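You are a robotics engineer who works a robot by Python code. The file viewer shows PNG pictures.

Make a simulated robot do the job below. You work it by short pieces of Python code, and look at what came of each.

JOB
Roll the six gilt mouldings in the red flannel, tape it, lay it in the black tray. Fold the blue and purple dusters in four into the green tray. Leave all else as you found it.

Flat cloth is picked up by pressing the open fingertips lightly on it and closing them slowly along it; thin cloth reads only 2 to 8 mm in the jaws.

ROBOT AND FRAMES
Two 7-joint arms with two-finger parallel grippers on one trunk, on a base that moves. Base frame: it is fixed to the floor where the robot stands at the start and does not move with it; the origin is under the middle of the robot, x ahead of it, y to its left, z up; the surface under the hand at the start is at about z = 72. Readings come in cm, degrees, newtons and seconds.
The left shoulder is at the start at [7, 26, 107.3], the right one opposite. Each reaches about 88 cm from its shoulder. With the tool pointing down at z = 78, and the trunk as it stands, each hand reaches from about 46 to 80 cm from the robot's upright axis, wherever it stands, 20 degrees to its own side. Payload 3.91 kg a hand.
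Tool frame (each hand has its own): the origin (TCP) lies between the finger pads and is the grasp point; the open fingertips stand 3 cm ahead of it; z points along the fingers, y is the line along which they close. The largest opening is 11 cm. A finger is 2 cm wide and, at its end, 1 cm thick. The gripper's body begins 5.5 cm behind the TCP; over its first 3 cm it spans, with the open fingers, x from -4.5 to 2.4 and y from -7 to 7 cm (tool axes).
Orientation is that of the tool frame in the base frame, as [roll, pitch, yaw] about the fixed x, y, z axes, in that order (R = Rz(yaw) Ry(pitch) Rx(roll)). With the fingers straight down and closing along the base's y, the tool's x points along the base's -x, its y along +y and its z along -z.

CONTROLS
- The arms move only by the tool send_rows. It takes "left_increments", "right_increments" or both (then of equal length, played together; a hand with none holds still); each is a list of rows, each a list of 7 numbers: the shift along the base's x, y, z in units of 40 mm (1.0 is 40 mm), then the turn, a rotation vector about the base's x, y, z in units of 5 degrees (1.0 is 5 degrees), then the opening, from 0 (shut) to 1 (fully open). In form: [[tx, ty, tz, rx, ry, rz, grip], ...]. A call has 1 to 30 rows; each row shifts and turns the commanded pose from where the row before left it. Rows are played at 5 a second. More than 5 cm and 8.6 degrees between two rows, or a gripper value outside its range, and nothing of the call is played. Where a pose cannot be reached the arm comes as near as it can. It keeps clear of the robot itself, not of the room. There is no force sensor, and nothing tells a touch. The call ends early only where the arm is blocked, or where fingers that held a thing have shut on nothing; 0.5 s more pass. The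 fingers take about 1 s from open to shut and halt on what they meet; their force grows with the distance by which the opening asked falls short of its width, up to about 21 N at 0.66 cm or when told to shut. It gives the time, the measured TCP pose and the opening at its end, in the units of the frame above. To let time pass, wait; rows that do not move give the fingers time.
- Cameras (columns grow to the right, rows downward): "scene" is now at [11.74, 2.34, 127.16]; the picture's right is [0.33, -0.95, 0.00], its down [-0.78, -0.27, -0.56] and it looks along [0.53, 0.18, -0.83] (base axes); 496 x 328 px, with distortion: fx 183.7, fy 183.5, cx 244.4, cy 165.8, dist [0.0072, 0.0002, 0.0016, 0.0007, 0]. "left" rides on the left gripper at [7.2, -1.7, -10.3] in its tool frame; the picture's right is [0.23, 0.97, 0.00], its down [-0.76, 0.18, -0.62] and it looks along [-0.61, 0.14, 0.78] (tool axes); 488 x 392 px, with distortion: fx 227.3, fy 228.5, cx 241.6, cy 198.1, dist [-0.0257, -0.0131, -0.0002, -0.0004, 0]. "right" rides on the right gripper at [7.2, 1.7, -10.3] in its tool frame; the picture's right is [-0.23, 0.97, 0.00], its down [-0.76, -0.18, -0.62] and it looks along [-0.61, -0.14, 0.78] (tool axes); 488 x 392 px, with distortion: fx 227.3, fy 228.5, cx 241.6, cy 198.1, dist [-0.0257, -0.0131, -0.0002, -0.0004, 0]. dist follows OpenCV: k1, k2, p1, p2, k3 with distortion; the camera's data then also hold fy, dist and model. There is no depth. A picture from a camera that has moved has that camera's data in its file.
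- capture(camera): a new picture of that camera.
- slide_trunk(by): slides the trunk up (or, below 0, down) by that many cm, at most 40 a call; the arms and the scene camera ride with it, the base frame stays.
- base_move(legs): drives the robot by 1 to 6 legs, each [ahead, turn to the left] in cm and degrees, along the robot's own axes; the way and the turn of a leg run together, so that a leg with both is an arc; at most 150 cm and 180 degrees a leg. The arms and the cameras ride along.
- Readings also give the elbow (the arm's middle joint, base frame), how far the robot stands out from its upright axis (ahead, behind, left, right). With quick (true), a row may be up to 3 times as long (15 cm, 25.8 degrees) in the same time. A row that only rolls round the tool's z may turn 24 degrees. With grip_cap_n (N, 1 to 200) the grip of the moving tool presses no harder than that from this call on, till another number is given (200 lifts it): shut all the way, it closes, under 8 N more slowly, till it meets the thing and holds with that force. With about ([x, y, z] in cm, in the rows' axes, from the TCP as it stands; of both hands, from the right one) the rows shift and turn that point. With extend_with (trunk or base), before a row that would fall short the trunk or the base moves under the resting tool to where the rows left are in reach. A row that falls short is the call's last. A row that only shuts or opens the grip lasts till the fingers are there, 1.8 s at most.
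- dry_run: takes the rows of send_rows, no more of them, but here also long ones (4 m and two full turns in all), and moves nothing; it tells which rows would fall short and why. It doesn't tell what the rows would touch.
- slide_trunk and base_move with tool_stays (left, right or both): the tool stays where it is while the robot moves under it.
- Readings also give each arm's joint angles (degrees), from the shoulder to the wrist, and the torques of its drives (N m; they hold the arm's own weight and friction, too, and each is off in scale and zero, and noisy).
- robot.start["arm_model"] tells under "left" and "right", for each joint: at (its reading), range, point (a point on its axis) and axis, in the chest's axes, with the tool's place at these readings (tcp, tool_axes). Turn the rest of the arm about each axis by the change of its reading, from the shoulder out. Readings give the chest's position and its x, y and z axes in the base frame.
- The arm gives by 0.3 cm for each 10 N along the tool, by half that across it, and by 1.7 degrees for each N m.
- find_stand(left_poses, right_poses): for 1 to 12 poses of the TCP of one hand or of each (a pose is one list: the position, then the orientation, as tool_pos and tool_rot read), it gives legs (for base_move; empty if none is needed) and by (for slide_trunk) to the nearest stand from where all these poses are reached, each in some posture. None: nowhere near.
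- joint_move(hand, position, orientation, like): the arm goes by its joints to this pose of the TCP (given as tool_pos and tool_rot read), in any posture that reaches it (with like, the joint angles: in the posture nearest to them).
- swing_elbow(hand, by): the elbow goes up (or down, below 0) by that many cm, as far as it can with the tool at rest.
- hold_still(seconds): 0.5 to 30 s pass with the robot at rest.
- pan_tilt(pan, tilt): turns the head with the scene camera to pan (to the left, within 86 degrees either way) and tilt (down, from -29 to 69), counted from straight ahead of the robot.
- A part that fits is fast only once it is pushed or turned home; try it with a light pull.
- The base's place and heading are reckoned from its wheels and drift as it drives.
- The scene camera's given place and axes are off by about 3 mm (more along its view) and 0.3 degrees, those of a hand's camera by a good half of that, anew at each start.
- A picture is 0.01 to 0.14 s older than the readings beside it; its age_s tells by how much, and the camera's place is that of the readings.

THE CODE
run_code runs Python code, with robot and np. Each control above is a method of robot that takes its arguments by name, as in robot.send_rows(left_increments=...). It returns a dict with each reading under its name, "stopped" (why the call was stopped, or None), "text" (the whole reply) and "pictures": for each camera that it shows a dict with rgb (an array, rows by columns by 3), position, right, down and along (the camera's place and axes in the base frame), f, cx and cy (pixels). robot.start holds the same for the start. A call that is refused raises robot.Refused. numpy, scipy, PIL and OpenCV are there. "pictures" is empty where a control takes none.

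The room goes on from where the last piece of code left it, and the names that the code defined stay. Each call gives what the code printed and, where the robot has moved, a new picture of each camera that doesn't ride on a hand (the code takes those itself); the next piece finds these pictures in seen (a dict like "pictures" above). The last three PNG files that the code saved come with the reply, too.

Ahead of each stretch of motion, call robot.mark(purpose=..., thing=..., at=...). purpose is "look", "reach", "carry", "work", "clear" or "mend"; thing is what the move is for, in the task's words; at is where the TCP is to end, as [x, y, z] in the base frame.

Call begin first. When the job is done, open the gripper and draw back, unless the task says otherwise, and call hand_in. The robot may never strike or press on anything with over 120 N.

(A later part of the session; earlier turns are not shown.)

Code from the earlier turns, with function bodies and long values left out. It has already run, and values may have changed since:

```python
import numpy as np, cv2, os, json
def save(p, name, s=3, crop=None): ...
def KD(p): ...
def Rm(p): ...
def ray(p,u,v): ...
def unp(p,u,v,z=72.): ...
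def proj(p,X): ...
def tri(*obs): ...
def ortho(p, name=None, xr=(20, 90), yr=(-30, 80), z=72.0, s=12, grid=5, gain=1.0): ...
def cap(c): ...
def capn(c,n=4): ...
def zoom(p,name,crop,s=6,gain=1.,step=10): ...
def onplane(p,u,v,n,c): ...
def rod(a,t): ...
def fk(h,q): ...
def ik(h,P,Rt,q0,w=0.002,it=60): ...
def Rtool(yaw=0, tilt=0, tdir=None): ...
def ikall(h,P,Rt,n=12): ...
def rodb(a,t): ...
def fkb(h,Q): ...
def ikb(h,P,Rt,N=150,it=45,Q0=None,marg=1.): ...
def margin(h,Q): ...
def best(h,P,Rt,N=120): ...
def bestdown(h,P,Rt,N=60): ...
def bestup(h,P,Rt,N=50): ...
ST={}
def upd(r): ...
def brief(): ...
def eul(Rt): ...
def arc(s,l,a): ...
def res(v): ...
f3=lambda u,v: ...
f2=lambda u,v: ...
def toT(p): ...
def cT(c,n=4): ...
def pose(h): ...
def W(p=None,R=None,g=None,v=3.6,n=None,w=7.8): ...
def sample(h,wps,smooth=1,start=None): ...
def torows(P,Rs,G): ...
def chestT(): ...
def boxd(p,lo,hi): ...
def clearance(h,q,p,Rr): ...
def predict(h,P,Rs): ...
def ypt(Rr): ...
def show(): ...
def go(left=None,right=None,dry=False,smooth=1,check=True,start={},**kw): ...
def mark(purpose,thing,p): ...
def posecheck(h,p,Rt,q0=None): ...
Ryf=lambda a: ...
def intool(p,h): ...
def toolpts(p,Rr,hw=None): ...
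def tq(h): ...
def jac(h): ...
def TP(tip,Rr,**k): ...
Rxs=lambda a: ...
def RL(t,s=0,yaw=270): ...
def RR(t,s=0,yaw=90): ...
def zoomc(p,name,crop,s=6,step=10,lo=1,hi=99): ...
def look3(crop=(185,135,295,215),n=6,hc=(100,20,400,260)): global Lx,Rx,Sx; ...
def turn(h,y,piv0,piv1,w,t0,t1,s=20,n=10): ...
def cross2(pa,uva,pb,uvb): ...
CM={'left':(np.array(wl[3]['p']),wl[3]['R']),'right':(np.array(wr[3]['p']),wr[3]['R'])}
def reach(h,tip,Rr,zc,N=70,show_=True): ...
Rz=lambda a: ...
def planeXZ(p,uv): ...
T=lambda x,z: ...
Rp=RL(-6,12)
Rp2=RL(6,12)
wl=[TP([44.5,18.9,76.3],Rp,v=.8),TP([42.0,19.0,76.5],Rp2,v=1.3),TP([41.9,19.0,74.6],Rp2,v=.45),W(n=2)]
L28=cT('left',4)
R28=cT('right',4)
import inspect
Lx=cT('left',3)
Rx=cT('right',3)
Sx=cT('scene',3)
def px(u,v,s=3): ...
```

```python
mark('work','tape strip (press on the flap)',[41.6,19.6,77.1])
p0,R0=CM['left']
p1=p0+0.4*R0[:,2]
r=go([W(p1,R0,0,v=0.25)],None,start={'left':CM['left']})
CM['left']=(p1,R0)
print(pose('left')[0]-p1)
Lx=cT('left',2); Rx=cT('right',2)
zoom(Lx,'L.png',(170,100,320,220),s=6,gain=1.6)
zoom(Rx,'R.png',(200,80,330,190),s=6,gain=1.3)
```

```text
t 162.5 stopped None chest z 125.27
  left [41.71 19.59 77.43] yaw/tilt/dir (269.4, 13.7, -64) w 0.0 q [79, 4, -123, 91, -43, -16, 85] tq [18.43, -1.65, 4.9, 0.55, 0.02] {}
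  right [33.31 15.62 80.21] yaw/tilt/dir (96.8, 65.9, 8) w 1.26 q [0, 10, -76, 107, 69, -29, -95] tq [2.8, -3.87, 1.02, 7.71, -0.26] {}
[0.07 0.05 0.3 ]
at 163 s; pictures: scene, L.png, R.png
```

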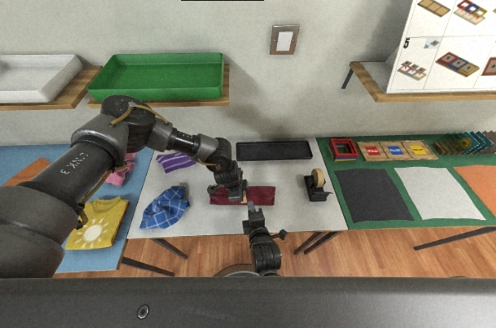

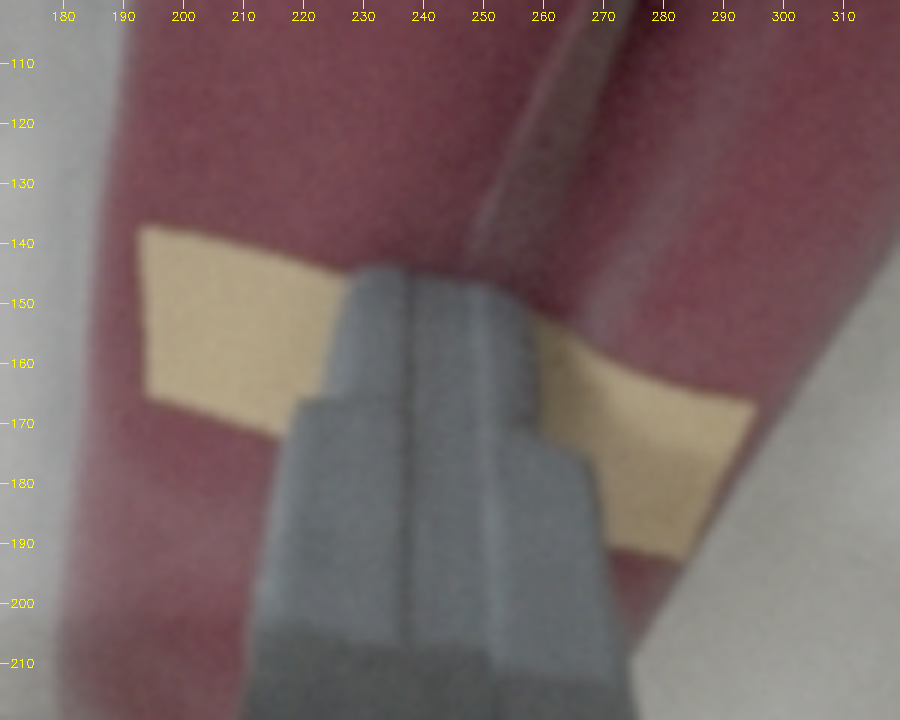

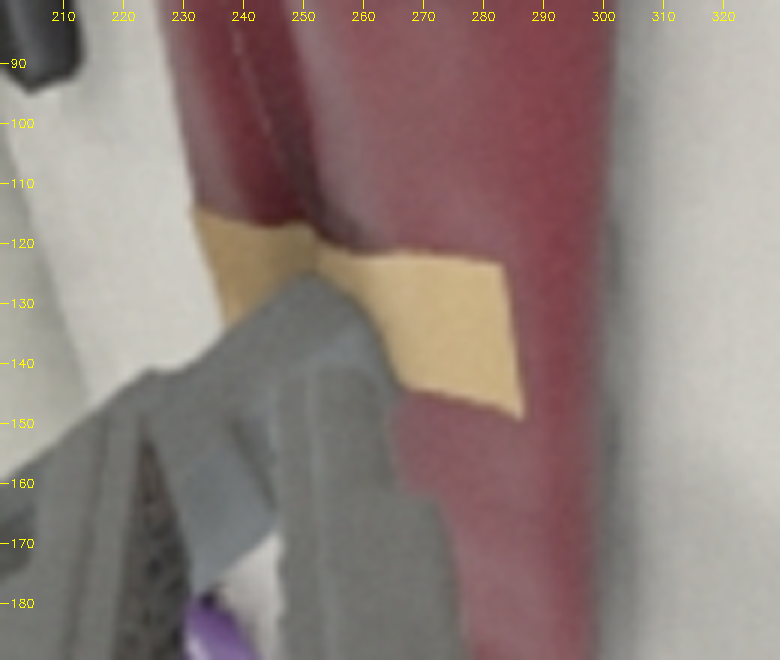

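```python
print({k:(v if not isinstance(v,(dict,list)) else '...') for k,v in ST.items()})
am=robot.start['arm_model']
print([j['range'] for j in am['left']['joints']] if 'joints' in am['left'] else am['left'].keys())
print([j['range'] for j in am['right']['joints']] if 'joints' in am['right'] else '')
for zc in (107,115):
    for t in (15,20,25,30):
        print('zc',zc,'t',t)
        reach('left',[68,14.5,73.0],RL(t,20),zc,N=25)
        reach('right',[68,-9.7,73.0],RR(t,8),zc,N=25)
```

```text
{'stopped': None, 'text': "t: 162.5\nleft_tool_pos: [39.05, 24.46, 77.43]\nleft_tool_rot: [173.8, 12.2, 95.6]\nleft_grip_width: 0.0\nleft_joint angles: [79.4, 4.4, -123.2, 90.9, -43.2, -16.4, 84.7]\nleft_joint torques: [18.43, -1.65, 4.9, 0.55, 0.02, 0.04, 0.02]\nleft_elbow: [34.4, 49.1, 116.6]\nright_tool_pos: [31.19, 19.51, 80.21]\nright_tool_rot: [-114.1, 1.4, -75.4]\nright_grip_width: 1.26\nright_joint angles: [0.2, 10.2, -75.8, 106.9, 68.6, -29.3, -94.6]\nright_joint torques: [2.8, -3.87, 1.02, 7.71, -0.26, 0.92, -0.11]\nright_elbow: [3.2, -9.8, 87.5]\nleft joints allow a turn about the tool's z of: [270.0, -110.0]\ntrunk travel left (down, up): [-76.3, 17.7]\nrobot x, y, heading: [-7.14, 18.97, 4.8]\nstands out: [51.0, 28.0, 33.0, 36.0]\nchest position: [-7.2, 19.18, 125.27]\nchest axes: [[0.9965, 0.0842, 0.0004], [-0.0842, 0.9965, 0.0], [-0.0004, 0.0, 1.0]]\nhead pan, tilt: [0.0, 55.0]", 't': 162.5, 'left_tool_pos': '...', 'left_tool_rot': '...', 'left_grip_width': 0.0, 'left_joint angles': '...', 'left_joint torques': '...', 'left_elbow': '...', 'right_tool_pos': '...', 'right_tool_rot': '...', 'right_grip_width': 1.26, 'right_joint angles': '...', 'right_joint torques': '...', 'right_elbow': '...', 'trunk travel left (down, up)': '...', 'robot x, y, heading': '...', 'stands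 out': '...', 'chest position': '...', 'chest axes': '...', 'head pan, tilt': '...', "left joints allow a turn about the tool's z of": '...', "right joints allow a turn about the tool's z of": '...', 'stopped in row 5 (left hand)': 'the held thing left the tool; the commanded pose is now the measured one'}
dict_keys(['at', 'range', 'point', 'axis', 'slides', 'tcp', 'tool_axes'])

zc 107 t 15
zc 107 t 20
zc 107 t 25
zc 107 t 30
zc 115 t 15
zc 115 t 20
zc 115 t 25
zc 115 t 30
at 163 s; pictures: none, as the robot has not moved
```

```python
print(am['left']['range'], am['right']['range'])
import dis
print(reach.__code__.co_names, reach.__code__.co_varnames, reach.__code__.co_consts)
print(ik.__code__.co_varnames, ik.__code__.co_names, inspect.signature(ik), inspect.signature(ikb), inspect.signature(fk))
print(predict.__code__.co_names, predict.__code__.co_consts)
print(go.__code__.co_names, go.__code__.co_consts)
x=reach('left',[68,14.5,73.0],RL(35,20),107,N=25); print(x)
x=reach('left',[42,30,72.0],RL(10,10),107,N=25); print(x)
```

```text
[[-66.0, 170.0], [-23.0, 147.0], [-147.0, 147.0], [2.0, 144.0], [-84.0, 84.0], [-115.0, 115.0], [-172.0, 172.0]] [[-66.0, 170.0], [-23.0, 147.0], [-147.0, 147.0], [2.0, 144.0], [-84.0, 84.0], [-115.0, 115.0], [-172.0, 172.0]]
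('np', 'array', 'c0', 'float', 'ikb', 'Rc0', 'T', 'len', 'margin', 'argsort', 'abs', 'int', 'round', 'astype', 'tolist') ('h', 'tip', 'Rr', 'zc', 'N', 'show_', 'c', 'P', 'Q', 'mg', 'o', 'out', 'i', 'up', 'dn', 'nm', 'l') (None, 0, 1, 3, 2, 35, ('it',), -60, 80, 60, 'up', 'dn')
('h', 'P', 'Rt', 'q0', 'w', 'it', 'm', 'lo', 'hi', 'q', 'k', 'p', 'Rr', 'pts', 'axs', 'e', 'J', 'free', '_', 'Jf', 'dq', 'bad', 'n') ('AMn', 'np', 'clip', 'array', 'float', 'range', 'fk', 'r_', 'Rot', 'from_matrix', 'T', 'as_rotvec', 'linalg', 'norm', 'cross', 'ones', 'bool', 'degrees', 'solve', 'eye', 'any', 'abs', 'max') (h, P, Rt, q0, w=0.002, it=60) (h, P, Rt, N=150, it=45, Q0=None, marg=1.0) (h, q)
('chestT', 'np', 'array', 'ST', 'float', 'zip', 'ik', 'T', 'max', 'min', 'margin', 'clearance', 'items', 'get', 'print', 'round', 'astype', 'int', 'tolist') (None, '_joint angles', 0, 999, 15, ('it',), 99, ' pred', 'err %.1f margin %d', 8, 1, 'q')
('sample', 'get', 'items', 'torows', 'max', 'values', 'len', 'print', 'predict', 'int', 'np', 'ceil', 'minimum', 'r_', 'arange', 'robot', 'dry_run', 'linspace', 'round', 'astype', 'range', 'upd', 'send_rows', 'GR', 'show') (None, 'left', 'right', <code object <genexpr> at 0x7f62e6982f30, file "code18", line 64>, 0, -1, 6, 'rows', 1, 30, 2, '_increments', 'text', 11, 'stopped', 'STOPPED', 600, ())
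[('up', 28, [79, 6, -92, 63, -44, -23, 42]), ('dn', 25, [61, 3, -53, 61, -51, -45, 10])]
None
at 163 s; pictures: none, as the robot has not moved
```

```python
for zc in (107,115,125):
    for t in (10,15,20,25,30,35):
        print('zc',zc,'t',t,'L',reach('left',[68,14.5,73.0],RL(t,20),zc,N=40),'R',reach('right',[68,-9.7,73.0],RR(t,8),zc,N=40))
for zc in (107,115,125):
    for t in (0,10,20):
        print('grasp zc',zc,'t',t,'L',reach('left',[42.3,31,72.2],RL(t,8),zc,N=60),'R',reach('right',[42.3,6.8,72.2],RR(t,8),zc,N=60))
```

```text
zc 107 t 10 L [('up', 6, [86, -16, -131, 17, -44, 42, 59]), ('dn', 5, [63, -17, 5, 32, -29, -79, -48])] R [('up', 25, [91, 13, -122, 34, -58, 29, 29]), ('dn', 24, [64, 7, 13, 33, -60, -88, -45])]
zc 107 t 15 L [('up', 14, [90, -8, -121, 37, -43, 23, 60]), ('dn', 11, [65, -12, -11, 30, -52, -65, -21])] R [('up', 28, [93, 20, -119, 50, -52, 18, 35]), ('dn', 21, [59, 5, 17, 44, -63, -90, -45])]
zc 107 t 20 L [('up', 19, [85, -3, -100, 42, -52, 3, 46]), ('dn', 13, [61, -9, -18, 39, -56, -62, -14])] R [('up', 32, [91, 25, -112, 58, -51, 8, 35]), ('dn', 20, [49, -2, 18, 64, -25, -95, -82])]
zc 107 t 25 L [('up', 23, [81, 1, -90, 50, -52, -11, 41]), ('dn', 22, [71, -1, -59, 46, -60, -32, 20])] R [('up', 32, [92, 28, -115, 66, -45, 2, 38]), ('dn', 24, [50, 2, 20, 62, -59, -88, -52])]
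zc 107 t 30 L [('up', 26, [80, 4, -92, 57, -48, -17, 43]), ('dn', 23, [64, 1, -52, 54, -56, -42, 13])] R [('up', 36, [85, 33, -100, 71, -48, -10, 31]), ('dn', 22, [45, -1, 21, 70, -48, -86, -63])]
zc 107 t 35 L [('up', 28, [78, 6, -89, 63, -45, -25, 40]), ('dn', 25, [61, 3, -52, 61, -51, -46, 9])] R [('up', 32, [91, 34, -115, 77, -35, -11, 38]), ('dn', 26, [43, 3, 16, 73, -58, -79, -51])]
zc 115 t 10 L [('dn', 4, [66, -18, 8, 10, -4, -62, -74])] R [('up', 16, [82, 7, -130, 21, -48, 37, 31]), ('dn', 23, [54, 1, 12, 41, -10, -86, -91])]
zc 115 t 15 L [('up', 6, [77, -17, -131, 14, -37, 33, 57]), ('dn', 9, [65, -13, -16, 15, -37, -52, -36])] R [('up', 32, [82, 16, -112, 37, -51, 16, 26]), ('dn', 16, [56, -7, 19, 40, 45, -77, -146])]
zc 115 t 20 L [('up', 12, [71, -10, -66, 17, -52, -16, 7]), ('dn', 14, [61, -9, -30, 28, -45, -47, -20])] R [('up', 36, [82, 22, -111, 49, -46, 7, 30]), ('dn', 25, [53, 12, -5, 43, -58, -64, -38])]
zc 115 t 25 L [('up', 20, [74, -3, -94, 39, -44, -8, 35]), ('dn', 18, [60, -4, -46, 37, -47, -39, -5])] R [('up', 36, [76, 27, -95, 55, -48, -7, 22]), ('dn', 25, [43, 3, 12, 59, -35, -77, -70])]
zc 115 t 30 L [('up', 23, [76, 0, -102, 49, -36, -12, 42]), ('dn', 20, [54, -3, -42, 47, -41, -45, -12])] R [('up', 43, [76, 30, -98, 63, -41, -11, 24]), ('dn', 33, [42, 10, 1, 60, -50, -65, -48])]
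zc 115 t 35 L [('up', 26, [62, 3, -73, 53, -37, -31, 15]), ('dn', 20, [47, -3, -37, 55, -31, -50, -24])] R [('up', 44, [68, 33, -84, 67, -40, -20, 15]), ('dn', 35, [53, 29, -50, 65, -49, -34, -6])]
zc 125 t 10 L None R None
zc 125 t 15 L None R [('dn', 16, [56, -1, 21, 18, 12, -59, -117])]
zc 125 t 20 L None R [('up', 21, [72, 11, -125, 27, -31, 20, 34]), ('dn', 28, [48, 6, 3, 31, -24, -58, -77])]
zc 125 t 25 L None R [('up', 30, [65, 18, -88, 32, -40, -3, 6]), ('dn', 29, [43, 7, 1, 39, -27, -56, -73])]
zc 125 t 30 L [('up', 9, [67, -13, -135, 21, -17, 10, 59]), ('dn', 10, [53, -12, -34, 18, -21, -29, -39])] R [('up', 42, [65, 23, -95, 44, -32, -6, 13]), ('dn', 39, [46, 17, -30, 41, -39, -36, -38])]
zc 125 t 35 L [('up', 16, [56, -6, -73, 27, -24, -18, -1]), ('dn', 15, [50, -7, -49, 29, -20, -27, -26])] R [('up', 48, [62, 26, -92, 50, -26, -12, 10]), ('dn', 46, [50, 24, -59, 48, -33, -23, -15])]
grasp zc 107 t 0 L [('up', 27, [100, 22, -118, 112, -56, 0, 90])] R [('up', 22, [104, 18, -124, 110, -50, 3, 87])]
grasp zc 107 t 10 L [('up', 23, [102, 21, -121, 120, -54, -15, 96])] R [('up', 26, [101, 20, -120, 117, -54, -13, 91])]
grasp zc 107 t 20 L [('up', 17, [96, 22, -115, 126, -65, -30, 102])] R [('up', 15, [91, 22, -108, 123, -69, -29, 94])]
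grasp zc 115 t 0 L [('up', 28, [88, 22, -116, 105, -56, -8, 82])] R [('up', 28, [88, 19, -117, 102, -55, -6, 79])]
grasp zc 115 t 10 L [('up', 18, [79, 25, -105, 112, -66, -26, 84]), ('dn', 1, [9, -10, -8, 114, -6, -113, -74])] R [('up', 22, [82, 23, -109, 109, -62, -23, 79]), ('dn', 2, [11, -7, -15, 112, 4, -113, -81])]
grasp zc 115 t 20 L [('up', 24, [87, 20, -123, 118, -53, -38, 91]), ('dn', 11, [5, -3, -17, 119, 0, -103, -72])] R [('up', 22, [80, 23, -109, 115, -62, -38, 82]), ('dn', 12, [6, -6, -15, 117, -2, -103, -76])]
grasp zc 125 t 0 L [('up', 27, [71, 22, -109, 91, -56, -16, 68]), ('dn', 10, [9, -11, -2, 95, -11, -104, -74])] R [('up', 26, [70, 19, -108, 87, -57, -14, 63]), ('dn', 10, [13, -6, -20, 91, 28, -104, -99])]
grasp zc 125 t 10 L [('up', 33, [70, 23, -112, 99, -51, -29, 70]), ('dn', 19, [6, -3, -20, 101, 26, -96, -94])] R [('up', 33, [71, 21, -113, 96, -50, -27, 66]), ('dn', 18, [12, -3, -30, 95, 58, -97, -120])]
grasp zc 125 t 20 L [('up', 35, [66, 25, -111, 104, -47, -45, 67]), ('dn', 23, [4, 0, -8, 103, -52, -84, -29])] R [('up', 35, [63, 25, -105, 101, -49, -44, 59]), ('dn', 19, [2, -3, -12, 103, -18, -84, -63])]
at 163 s; pictures: none, as the robot has not moved
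```

```python
Sx=cT('scene',8)
ortho(Sx,'O.png',xr=(22,80),yr=(-28,70),z=72.5,s=14,grid=5,gain=1.1)
zoom(Sx,'Z.png',(120,135,330,245),s=7,gain=1.1)
```

```text
at 163 s; pictures: O.png, Z.png
```

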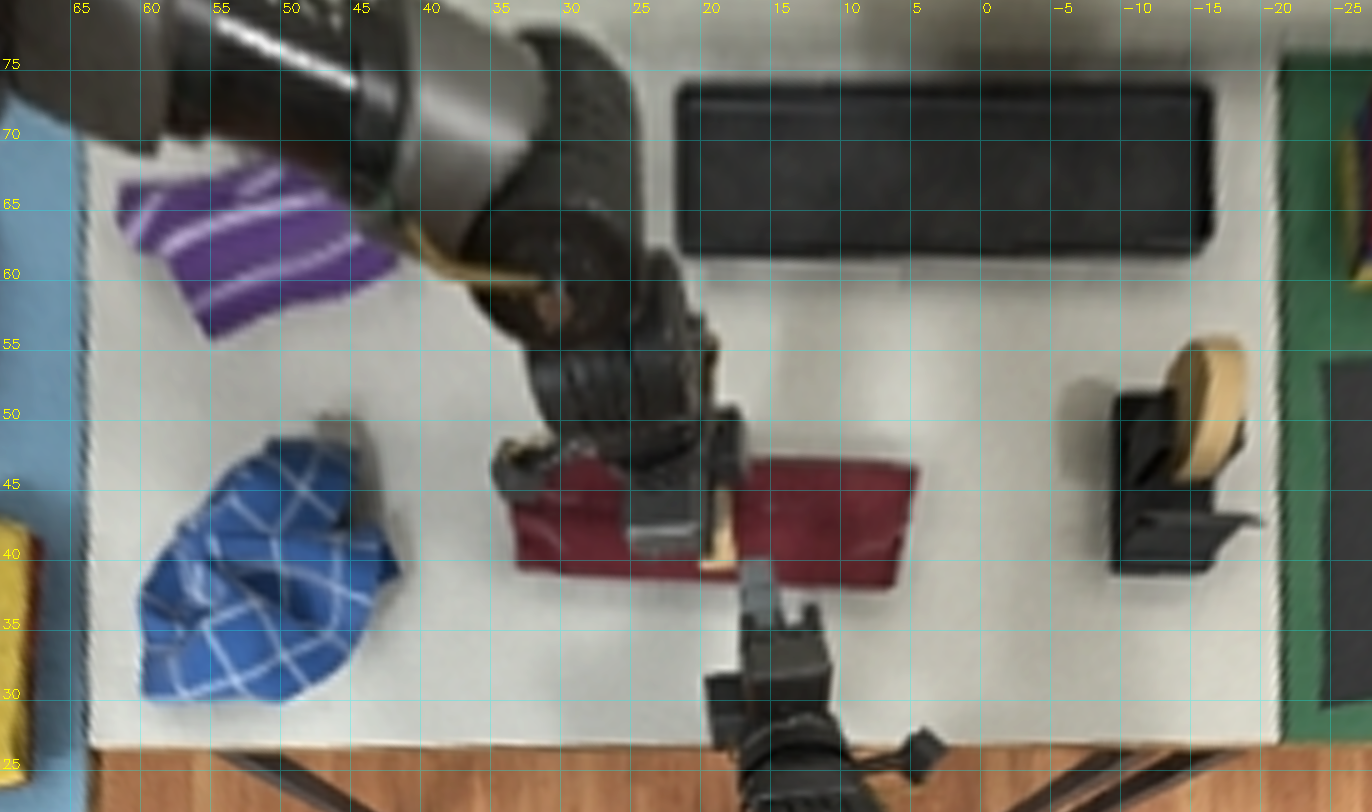

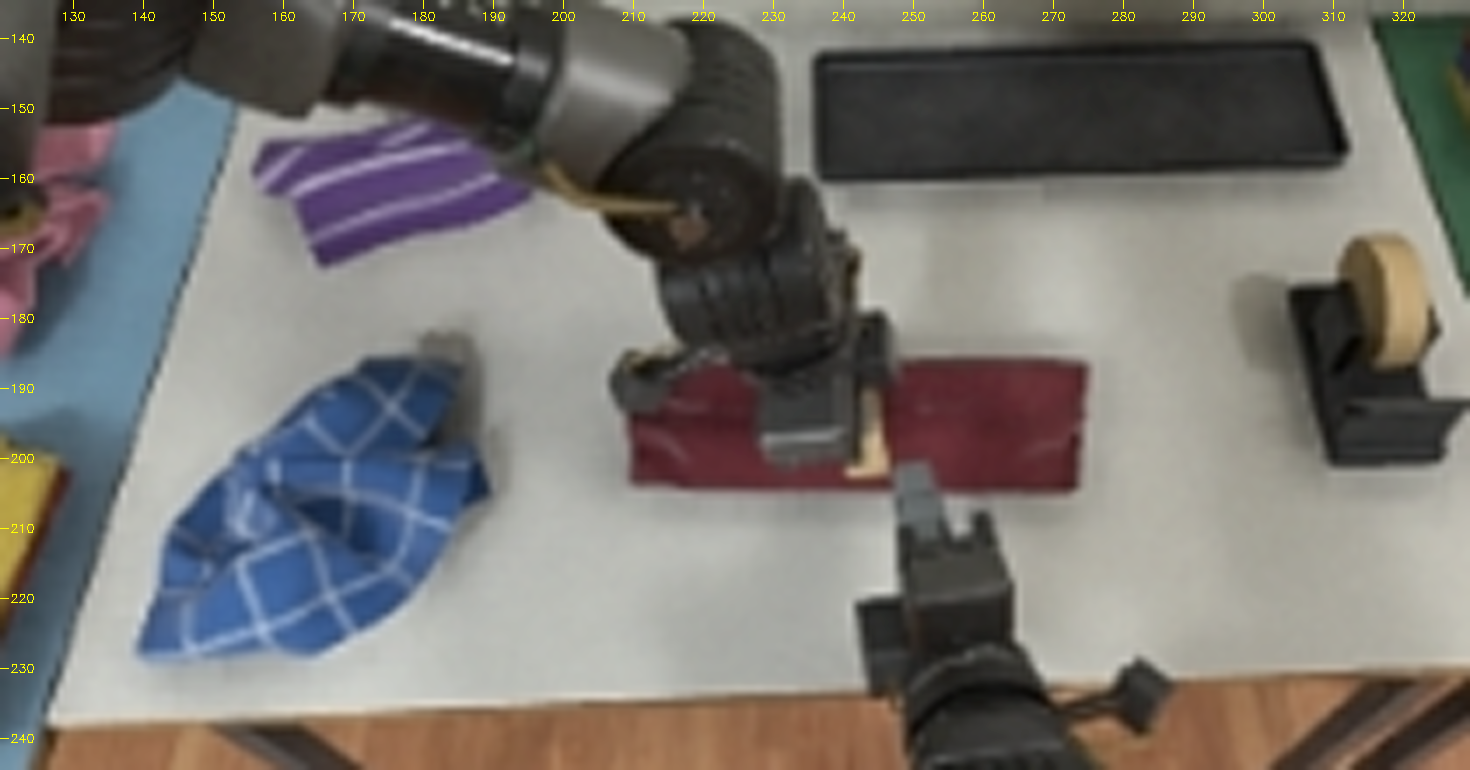

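```python
Rr=RR(15,10); Rl=RL(18,8)
p1,R1=CM['left']
left=[W(p1-1.3*R1[:,2],R1,0,v=0.7),W(p1-1.3*R1[:,2],R1,0,n=2),TP([39.6,18.5,75.6],Rl,g=0,v=0.8,w=4),TP([39.9,18.35,74.3],Rl,g=0,v=0.5)]
right=[W([33.0,9.0,82.5],RR(50,8),3),TP([40.8,6.8,80.0],Rr,g=9.5)]
go(left,right,dry=True,start={'left':CM['left']})
```

```text
rows {'left': 11, 'right': 8}
 pred left err 0.0 margin 20 {'shelfL': 7.6} q [78, -2, -126, 98, -50, -35, 97]
 pred right err 5.4 margin 2 {'table': 5.3} q [5, -21, -11, 109, 82, -80, -170]
right hand would fall short: row 6, 7, 8 (row 6: joint 5 at its end (1 is at the shoulder); short by 1.4 cm and 7.0 degrees; another posture of the arm reaches the last pose; with extend_with the robot looks for a place from which the rows are in reach)
at 163 s; pictures: scene
```

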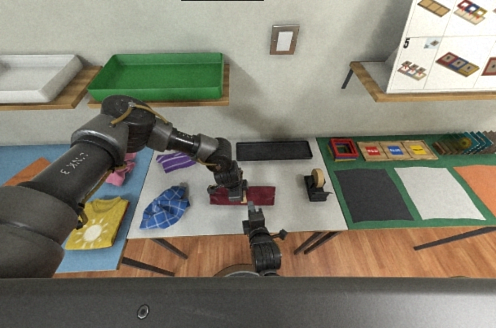

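```python
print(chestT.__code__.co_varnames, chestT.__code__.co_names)
c,Rc=chestT(); print(c,Rc)
def fkT(h,q):
    p,Rr_,pts,axs=fk(h,np.array(q,float))
    c,Rc=chestT()
    return c+Rc@p, Rc@Rr_, np.array([c+Rc@x for x in pts])
q0=np.array(ST['right_joint angles'])
print(fkT('right',q0)[0], pose('right')[0])
for tipz in (84,):
    rr=reach('right',[39.5,5.5,tipz],RR(15,10),125.3,N=60); print(rr)
    q1=np.array(rr[0][2],float)
    for s in np.linspace(0,1,11):
        p,R_,pts=fkT('right',q0+(q1-q0)*s)
        print(round(s,1), p.round(1), 'tip',(p+3*R_[:,2]).round(1),'z',R_[:,2].round(2),'elbow',pts[3].round(0))
```

```text
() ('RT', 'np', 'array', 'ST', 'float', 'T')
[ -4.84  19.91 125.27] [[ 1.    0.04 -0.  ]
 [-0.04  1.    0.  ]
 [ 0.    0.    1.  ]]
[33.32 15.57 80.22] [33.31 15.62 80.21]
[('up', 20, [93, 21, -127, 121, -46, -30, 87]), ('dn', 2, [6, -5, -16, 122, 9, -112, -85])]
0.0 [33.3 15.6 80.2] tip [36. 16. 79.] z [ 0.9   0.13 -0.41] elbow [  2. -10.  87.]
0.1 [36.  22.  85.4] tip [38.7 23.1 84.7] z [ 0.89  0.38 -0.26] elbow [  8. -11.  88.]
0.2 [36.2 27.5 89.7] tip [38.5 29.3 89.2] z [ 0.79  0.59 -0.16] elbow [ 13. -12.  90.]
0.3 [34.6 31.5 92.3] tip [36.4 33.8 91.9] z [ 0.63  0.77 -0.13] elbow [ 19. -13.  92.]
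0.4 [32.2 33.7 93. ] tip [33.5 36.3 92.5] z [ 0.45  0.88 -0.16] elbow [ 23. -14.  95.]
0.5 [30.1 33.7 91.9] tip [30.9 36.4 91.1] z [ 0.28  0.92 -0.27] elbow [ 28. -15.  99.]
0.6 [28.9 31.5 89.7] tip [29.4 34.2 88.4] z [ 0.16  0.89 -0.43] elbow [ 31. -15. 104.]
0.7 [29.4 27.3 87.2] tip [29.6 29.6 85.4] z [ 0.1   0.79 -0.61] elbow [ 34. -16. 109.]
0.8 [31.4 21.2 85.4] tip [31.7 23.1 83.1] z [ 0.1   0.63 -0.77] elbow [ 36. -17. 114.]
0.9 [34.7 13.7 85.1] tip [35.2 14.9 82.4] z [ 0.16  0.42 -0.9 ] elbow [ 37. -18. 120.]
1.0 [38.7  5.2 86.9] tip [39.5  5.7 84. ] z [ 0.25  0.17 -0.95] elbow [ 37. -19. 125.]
at 163 s; pictures: none, as the robot has not moved
```

```python
from scipy.spatial.transform import Rotation as Rot
def jac(h,q):
    p,Rr_,pts,axs=fk(h,np.array(q,float))
    J=np.zeros((6,7))
    for i in range(7):
        J[:3,i]=np.cross(axs[i],p-pts[i]); J[3:,i]=axs[i]*15
    return J
def selfmotion(h,q,P,R_,steps=60,ds=5):
    c,Rc=chestT()
    Pc=Rc.T@(np.array(P)-c); Rcc=Rc.T@R_
    q=np.array(q,float); out=[]; prev=None
    for k in range(steps):
        res=ik(h,Pc,Rcc,q)
        q=np.array(res[0],float)
        p,Rr_,pts=fkT(h,q)
        out.append((q.round().astype(int).tolist(),round(float(np.linalg.norm(p-P)),2),pts[3].round(0).tolist()))
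        n=np.linalg.svd(jac(h,q))[2][-1]
        if prev is None:
            if fkT(h,q+n*2)[2][3][2]<pts[3][2]: n=-n
        elif n@prev<0: n=-n
        prev=n; q=q+n*ds
    return out
c,Rc=chestT()
for P,R_ in [([35,6,85],RR(45,8)),([36,5,86],RR(55,5))]:
    q=q0.copy(); pa,Ra=pose('right')
    from scipy.spatial.transform import Slerp
    sl=Slerp([0,1],Rot.from_matrix([Ra,R_]))
    for s in np.linspace(0,1,8):
        q=np.array(ik('right',Rc.T@(pa+(np.array(P)-pa)*s-c),Rc.T@sl(s).as_matrix(),q)[0],float)
    o=selfmotion('right',q,np.array(P,float),R_,steps=50,ds=6)
    for x in o[::4]: print(x)
    print()
```

```text
([2, 12, -57, 129, 82, -66, -124], 0.01, [4.0, -12.0, 88.0])
([2, 12, -57, 129, 82, -66, -124], 0.01, [4.0, -12.0, 88.0])
([2, 12, -57, 129, 82, -66, -124], 0.01, [4.0, -12.0, 88.0])
([2, 12, -57, 129, 82, -66, -124], 0.01, [4.0, -12.0, 88.0])
([2, 12, -57, 129, 82, -66, -124], 0.01, [4.0, -12.0, 88.0])
([2, 12, -57, 129, 82, -66, -124], 0.01, [4.0, -12.0, 88.0])
([2, 12, -57, 129, 82, -66, -124], 0.01, [4.0, -12.0, 88.0])
([2, 12, -57, 129, 82, -66, -124], 0.01, [4.0, -12.0, 88.0])
([2, 12, -57, 129, 82, -66, -124], 0.01, [4.0, -12.0, 88.0])
([2, 12, -57, 129, 82, -66, -124], 0.01, [4.0, -12.0, 88.0])
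([2, 12, -57, 129, 82, -66, -124], 0.01, [4.0, -12.0, 88.0])
([2, 12, -57, 129, 82, -66, -124], 0.01, [4.0, -12.0, 88.0])
([2, 12, -57, 129, 82, -66, -124], 0.01, [4.0, -12.0, 88.0])

([3, 18, -64, 128, 77, -54, -111], 0.01, [4.0, -15.0, 89.0])
([7, 19, -70, 128, 82, -54, -111], 0.01, [6.0, -16.0, 89.0])
([7, 19, -70, 128, 82, -54, -111], 0.01, [6.0, -16.0, 89.0])
([7, 19, -70, 128, 82, -54, -111], 0.01, [6.0, -16.0, 89.0])
([7, 19, -70, 128, 82, -54, -111], 0.01, [6.0, -16.0, 89.0])
([7, 19, -70, 128, 82, -54, -111], 0.01, [6.0, -16.0, 89.0])
([7, 19, -70, 128, 82, -54, -111], 0.01, [6.0, -16.0, 89.0])
([7, 19, -70, 128, 82, -54, -111], 0.01, [6.0, -16.0, 89.0])
([7, 19, -70, 128, 82, -54, -111], 0.01, [6.0, -16.0, 89.0])
([7, 19, -70, 128, 82, -54, -111], 0.01, [6.0, -16.0, 89.0])
([7, 19, -70, 128, 82, -54, -111], 0.01, [6.0, -16.0, 89.0])
([7, 19, -70, 128, 82, -54, -111], 0.01, [6.0, -16.0, 89.0])
([7, 19, -70, 128, 82, -54, -111], 0.01, [6.0, -16.0, 89.0])
at 163 s; pictures: none, as the robot has not moved
```

```python
def track(h,q,pa,Ra,P,R_,n=8):
    c,Rc=chestT(); sl=Slerp([0,1],Rot.from_matrix([Ra,R_])); q=np.array(q,float); worst=0
    for s in np.linspace(0,1,n):
        tgt=pa+(np.array(P,float)-pa)*s
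        q=np.array(ik(h,Rc.T@(tgt-c),Rc.T@sl(s).as_matrix(),q)[0],float)
        worst=max(worst,np.linalg.norm(fkT(h,q)[0]-tgt))
    return q,worst
pa,Ra=pose('right')
for P in ([38,4,84],[44,2,86],[38,0,88]):
    for t,s in ((60,20),(60,35),(45,25),(45,40),(45,55),(30,40),(30,55)):
        q,wo=track('right',q0,pa,Ra,P,RR(t,s))
        o=selfmotion('right',q,np.array(P,float),RR(t,s),steps=45,ds=7)
        print(P,t,s,round(wo,2),o[0][0],'max J5',max(x[0][4] for x in o),'min J6',min(x[0][5] for x in o),'end',o[-1][0],o[-1][2])
```

```text
[38, 4, 84] 60 20 0.0 [14, 40, -74, 122, 37, -42, -54] max J5 82 min J6 -49 end [56, 31, -140, 120, 82, -49, -44] [27.0, -25.0, 104.0]
[38, 4, 84] 60 35 0.01 [22, 49, -78, 119, 19, -26, -34] max J5 62 min J6 -31 end [63, 37, -145, 117, 62, -31, -22] [27.0, -29.0, 109.0]
[38, 4, 84] 45 25 0.01 [27, 47, -73, 124, -1, -49, -13] max J5 42 min J6 -51 end [73, 35, -145, 124, 42, -51, 0] [30.0, -28.0, 114.0]
[38, 4, 84] 45 40 0.02 [31, 52, -76, 119, -4, -25, -8] max J5 38 min J6 -27 end [74, 40, -145, 118, 38, -27, 4] [28.0, -30.0, 114.0]
[38, 4, 84] 45 55 0.01 [33, 53, -78, 110, -6, -1, -7] max J5 38 min J6 -4 end [73, 42, -145, 109, 38, -4, 8] [28.0, -31.0, 114.0]
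[38, 4, 84] 30 40 0.01 [37, 50, -72, 118, -27, -23, 15] max J5 19 min J6 -23 end [82, 39, -145, 118, 19, -23, 28] [30.0, -30.0, 119.0]
[38, 4, 84] 30 55 0.01 [37, 52, -75, 110, -20, 0, 10] max J5 27 min J6 -1 end [78, 41, -145, 109, 27, -1, 25] [29.0, -31.0, 117.0]
[44, 2, 86] 60 20 0.0 [23, 43, -70, 118, 21, -44, -38] max J5 63 min J6 -51 end [70, 33, -145, 117, 63, -51, -20] [30.0, -27.0, 112.0]
[44, 2, 86] 60 35 0.01 [29, 50, -74, 114, 8, -23, -23] max J5 50 min J6 -29 end [73, 39, -145, 112, 50, -29, -8] [29.0, -30.0, 114.0]
[44, 2, 86] 45 25 0.02 [33, 47, -66, 118, -19, -44, 0] max J5 24 min J6 -44 end [84, 36, -145, 118, 24, -44, 19] [32.0, -28.0, 119.0]
[44, 2, 86] 45 40 0.01 [37, 51, -71, 112, -15, -19, -1] max J5 29 min J6 -21 end [82, 40, -145, 112, 29, -21, 15] [30.0, -31.0, 118.0]
[44, 2, 86] 45 55 0.01 [39, 52, -74, 103, -13, 5, -2] max J5 35 min J6 2 end [79, 41, -145, 102, 35, 2, 17] [29.0, -31.0, 117.0]
[44, 2, 86] 30 40 0.01 [41, 49, -66, 110, -36, -16, 18] max J5 14 min J6 -16 end [89, 38, -145, 111, 14, -13, 36] [31.0, -30.0, 122.0]
[44, 2, 86] 30 55 0.01 [42, 50, -70, 101, -27, 7, 12] max J5 25 min J6 7 end [84, 40, -145, 102, 25, 7, 33] [30.0, -31.0, 119.0]
[38, 0, 88] 60 20 0.0 [18, 49, -75, 129, 34, -45, -48] max J5 82 min J6 -47 end [62, 38, -145, 129, 82, -47, -45] [27.0, -29.0, 109.0]
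[38, 0, 88] 60 35 0.01 [26, 57, -78, 125, 16, -25, -28] max J5 56 min J6 -28 end [69, 47, -145, 124, 56, -28, -22] [25.0, -34.0, 113.0]
[38, 0, 88] 45 25 0.01 [37, 56, -80, 130, -6, -48, -2] max J5 35 min J6 -48 end [79, 44, -145, 130, 35, -48, 1] [28.0, -32.0, 118.0]
[38, 0, 88] 45 40 0.02 [37, 60, -78, 124, -7, -22, -2] max J5 31 min J6 -23 end [80, 49, -145, 124, 31, -23, 4] [25.0, -35.0, 118.0]
[38, 0, 88] 45 55 0.01 [37, 60, -78, 115, -7, 2, -2] max J5 32 min J6 0 end [79, 50, -145, 115, 32, 0, 7] [25.0, -35.0, 118.0]
[38, 0, 88] 30 40 0.01 [45, 58, -77, 122, -27, -19, 21] max J5 13 min J6 -19 end [89, 48, -145, 123, 13, -18, 28] [27.0, -34.0, 122.0]
[38, 0, 88] 30 55 0.01 [42, 59, -77, 114, -20, 3, 14] max J5 21 min J6 3 end [85, 50, -145, 114, 21, 3, 25] [26.0, -35.0, 120.0]
at 163 s; pictures: none, as the robot has not moved
```

```python
Rr=RR(12,12); Rl=RL(18,8)
left=[W(p1-1.3*R1[:,2],R1,0,v=0.7),W(p1-1.3*R1[:,2],R1,0,n=2),TP([39.6,18.5,75.6],Rl,g=0,v=0.8,w=4),TP([39.9,18.35,74.3],Rl,g=0,v=0.5)]
for mid in [RR(50,28),RR(45,35)]:
    right=[W([36.0,7.0,83.5],mid,3),W([38.5,5,84],RR(25,28),6),TP([40.8,6.8,80.0],Rr,g=9.5)]
    go(left,right,dry=True,start={'left':CM['left']})
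```

```text
rows {'left': 11, 'right': 11}
 pred left err 0.0 margin 20 {'shelfL': 7.6} q [78, -2, -126, 98, -50, -35, 97]
 pred right err 0.0 margin 11 {'table': 5.3} q [61, 28, -84, 109, -73, -34, 68]
every row is in reach
rows {'left': 11, 'right': 11}
 pred left err 0.0 margin 20 {'shelfL': 7.6} q [78, -2, -126, 98, -50, -35, 97]
 pred right err 0.0 margin 11 {'table': 5.3} q [62, 28, -85, 109, -73, -34, 68]
every row is in reach
at 163 s; pictures: scene
```

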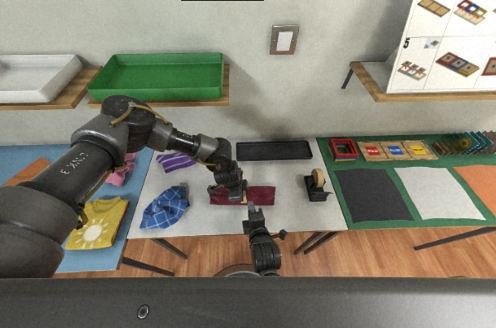

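```python
mark('work','tape strip (press its near end down)',[39.0,18.8,77.1])
right=[W([36.0,7.0,83.5],RR(50,28),3),W([38.5,5,84],RR(25,28),6),TP([40.8,6.8,80.0],Rr,g=9.5)]
r=go(left,right,start={'left':CM['left']})
CM['left']=(np.array([39.9,18.35,74.3])-3*Rl[:,2],Rl)
print(pose('left')[0]-CM['left'][0])
Lx=cT('left',2); Rx=cT('right',2)
zoom(Lx,'L.png',(170,90,340,220),s=6,gain=1.6)
save(Rx,'R.png',2)
```

```text
t 165.3 stopped None chest z 125.3
  left [39.05 18.8  77.17] yaw/tilt/dir (268.6, 19.6, -24) w 0.0 q [78, -2, -126, 98, -51, -35, 96] tq [20.27, -1.77, 5.95, 1.26, 0.05] {}
  right [40.19  6.1  82.89] yaw/tilt/dir (91.2, 16.9, 45) w 9.55 q [63, 29, -87, 110, -71, -34, 68] tq [15.95, 0.28, 7.83, 3.7, 0.39] {}
[0.07 0.04 0.04]
at 165 s; pictures: scene, L.png, R.png
```

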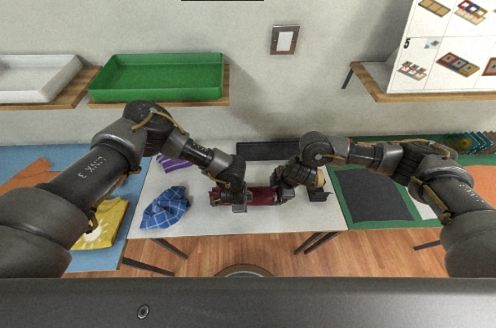

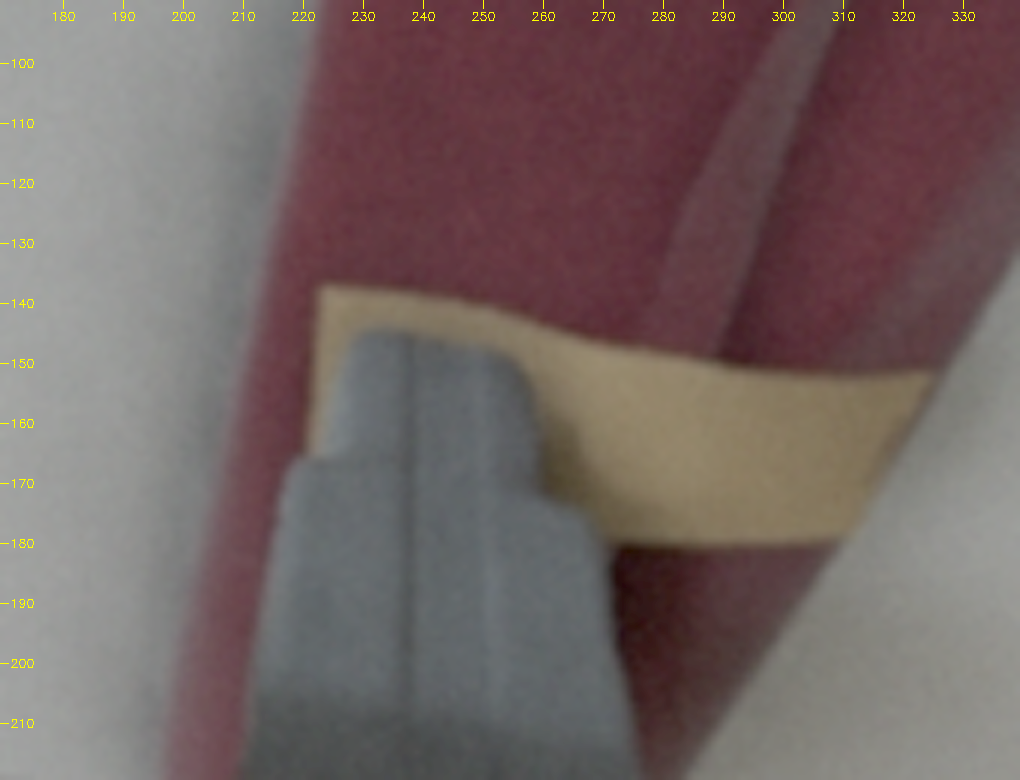

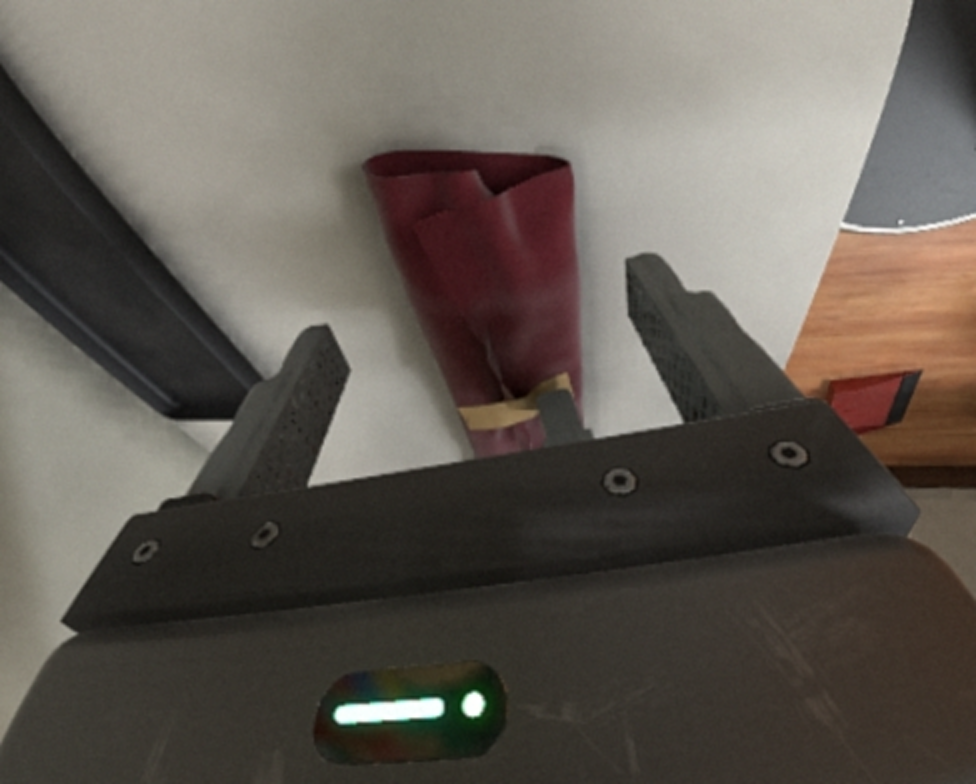

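```python
p0,R0=CM['left']
p1=p0+0.5*R0[:,2]
r=go([W(p1,R0,0,v=0.25)],None,start={'left':CM['left']})
CM['left']=(p1,R0)
print(pose('left')[0]-p1)
Lx=cT('left',2); Rx=cT('right',3)
zoom(Lx,'L.png',(170,90,340,220),s=6,gain=1.6)
zoom(Rx,'R.png',(165,60,320,240),s=6,gain=1.6)
```

```text
t 166.3 stopped None chest z 125.33
  left [39.13 18.71 76.7 ] yaw/tilt/dir (268.6, 19.6, -24) w 0.0 q [78, -2, -127, 97, -49, -35, 96] tq [20.19, -2.12, 5.67, 1.23, -0.06] {}
  right [40.19  6.15 82.85] yaw/tilt/dir (91.3, 16.9, 45) w 9.55 q [63, 28, -87, 110, -71, -34, 68] tq [16.93, 0.66, 8.09, 3.92, 0.51] {}
[-0.    0.02  0.05]
at 166 s; pictures: scene, L.png, R.png
```

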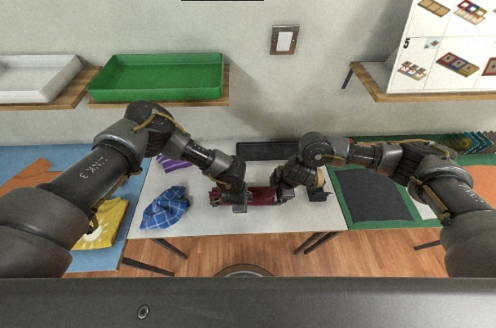

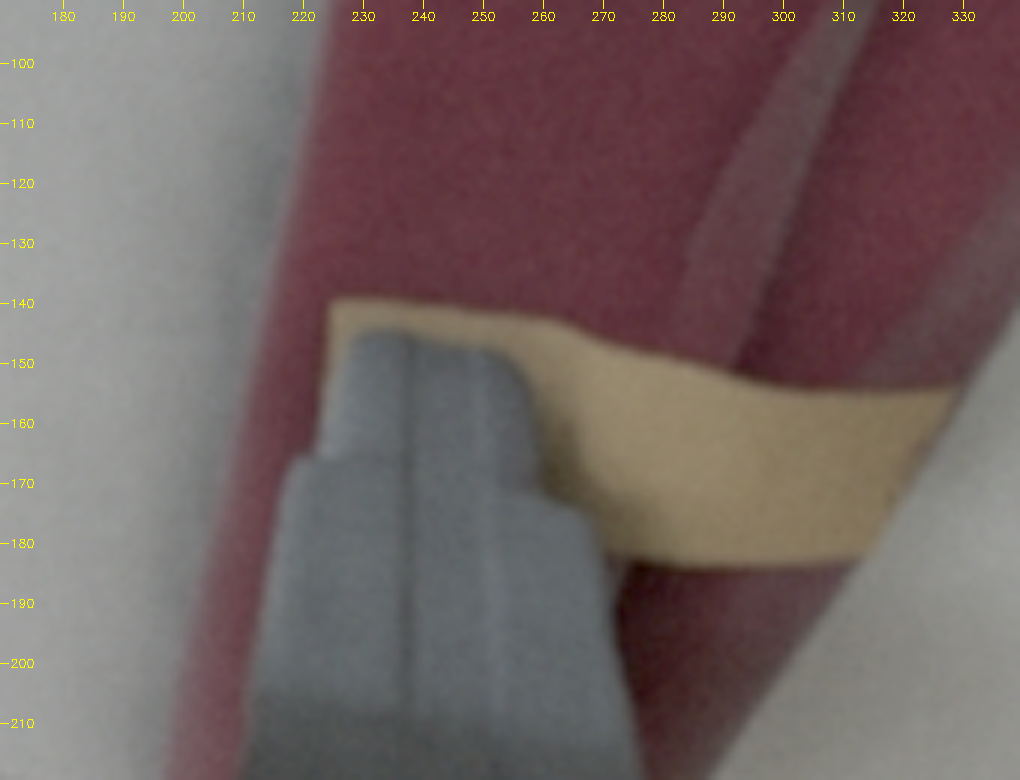

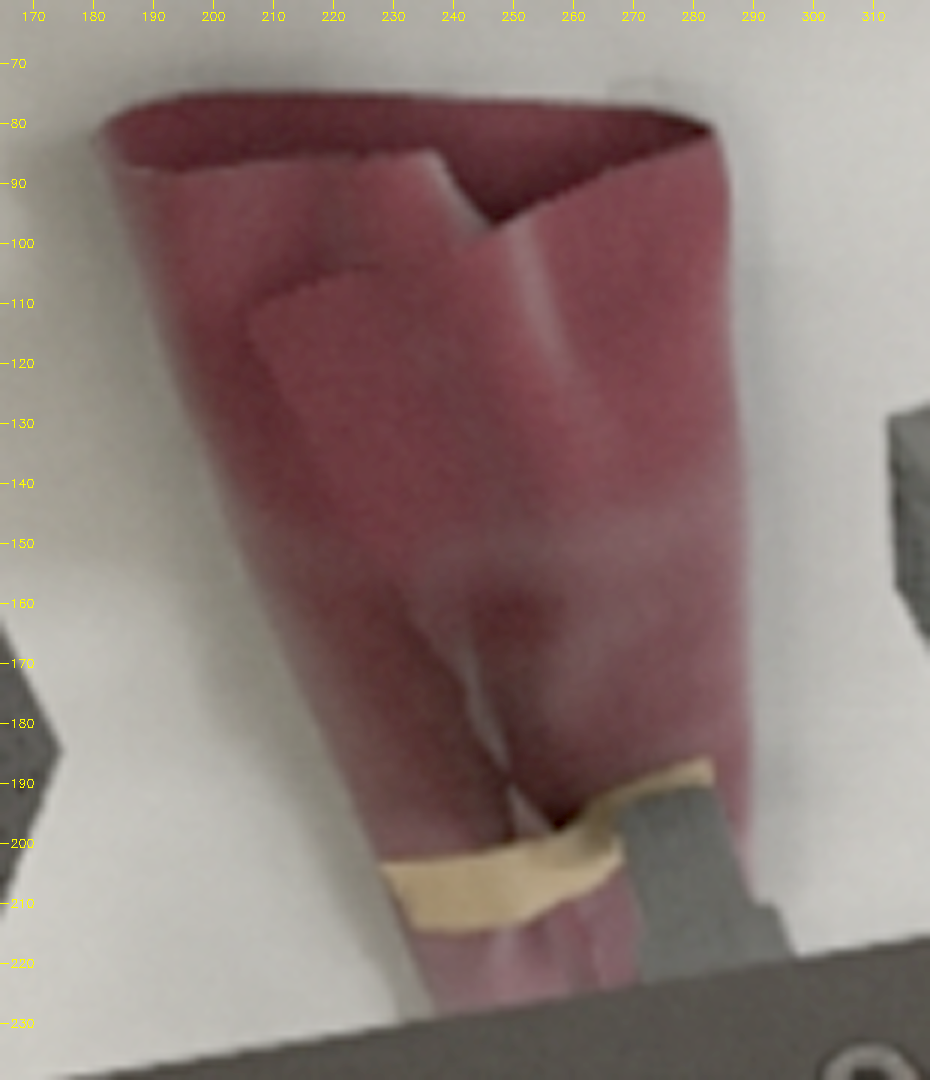

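```python
p0,R0=CM['left']
p1=p0+0.4*R0[:,2]
r=go([W(p1,R0,0,v=0.25)],None,start={'left':CM['left']})
CM['left']=(p1,R0)
print(pose('left')[0]-p1)
Lx=cT('left',2); Rx=cT('right',3)
zoom(Lx,'L.png',(170,90,340,220),s=6,gain=1.6)
zoom(Rx,'R.png',(205,150,320,240),s=8,gain=1.6)
```

```text
t 167.0 stopped None chest z 125.34
  left [39.22 18.64 76.53] yaw/tilt/dir (268.6, 19.7, -24) w 0.0 q [78, -2, -127, 96, -49, -35, 95] tq [17.91, -2.3, 4.36, 0.29, 0.09] {}
  right [40.15  6.14 82.89] yaw/tilt/dir (91.3, 16.9, 45) w 9.55 q [63, 28, -87, 110, -71, -34, 68] tq [16.02, 0.6, 8.05, 3.61, 0.6] {}
[-0.03  0.    0.25]
at 167 s; pictures: scene, L.png, R.png
```

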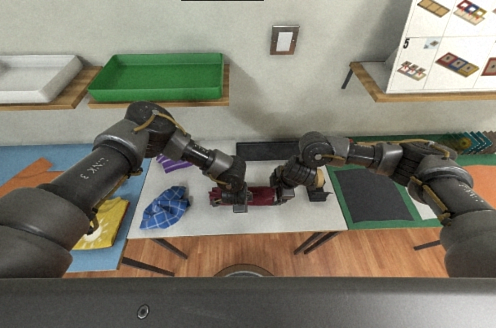

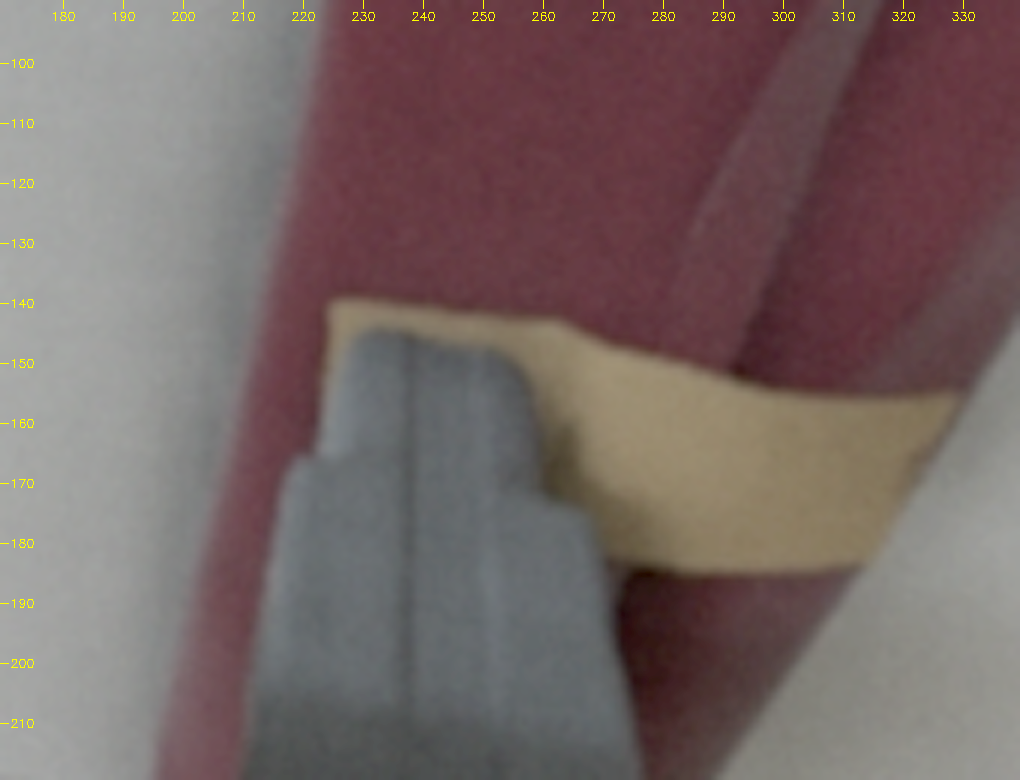

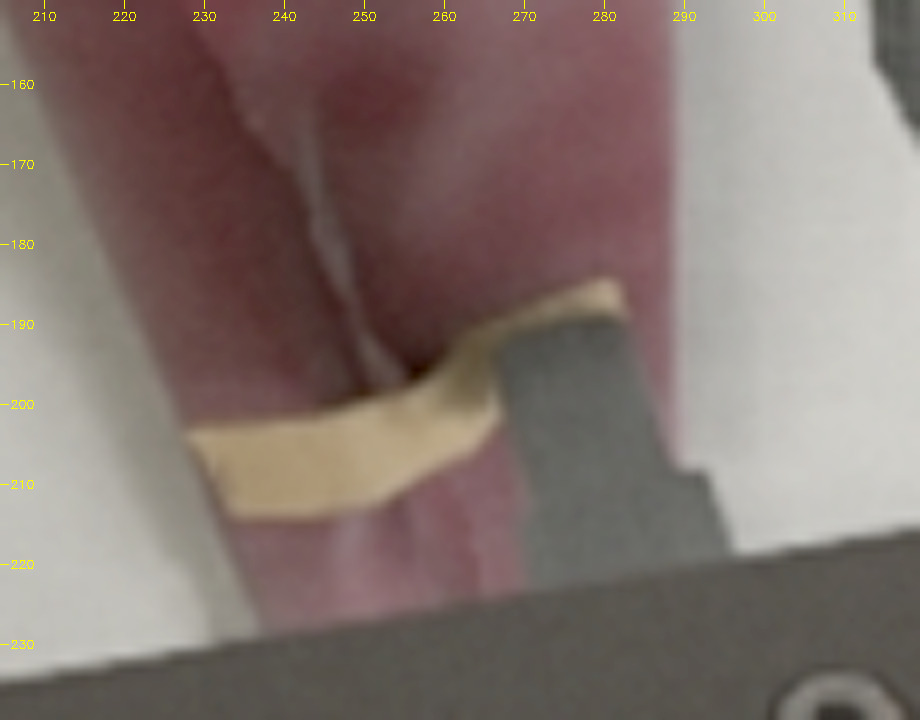

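```python
p0,R0=CM['left']
r=go([W(p0+0.15*R0[:,2],R0,0,n=1),W(p0+0.15*R0[:,2],R0,0,n=2)],None,start={'left':CM['left']})
CM['left']=(p0+0.15*R0[:,2],R0)
mark('reach','red flannel roll (left end)',[40.5,31.5,82.9])
Rl=RL(12,12)
r=go([W(p0-2.5*R0[:,2],R0,0,v=1.2),TP([40.8,25,79.5],RL(14,10),g=4),TP([41.2,30.8,80.0],Rl,g=9.5,n=3)],None,start={'left':CM['left']})
Lx=cT('left',3); Rx=cT('right',3); Sx=cT('scene',4)
zoom(Lx,'L.png',(150,30,360,260),s=5,gain=1.6)
zoom(Rx,'R.png',(165,60,320,240),s=6,gain=1.6)
zoom(Sx,'S.png',(195,170,295,220),s=12,gain=1.4)
```

```text
t 167.7 stopped None chest z 125.29
  left [39.29 18.61 76.52] yaw/tilt/dir (268.6, 19.8, -24) w 0.0 q [76, -1, -124, 96, -51, -36, 94] tq [17.94, -1.06, 4.57, 0.02, 0.04] {}
  right [40.14  6.16 82.91] yaw/tilt/dir (91.3, 16.9, 45) w 9.55 q [63, 29, -87, 110, -71, -34, 68] tq [15.85, 0.53, 8.15, 3.43, 0.61] {}
t 169.9 stopped None chest z 125.36
  left [40.62 31.46 82.87] yaw/tilt/dir (268.7, 17.0, -45) w 9.55 q [84, 24, -122, 114, -46, -29, 81] tq [20.94, -1.14, 6.37, 1.1, 0.33] {}
  right [40.18  6.19 82.88] yaw/tilt/dir (91.3, 16.9, 45) w 9.55 q [63, 29, -87, 110, -71, -34, 68] tq [16.12, 0.44, 8.12, 3.52, 0.48] {}
at 170 s; pictures: scene, L.png, R.png, S.png
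```

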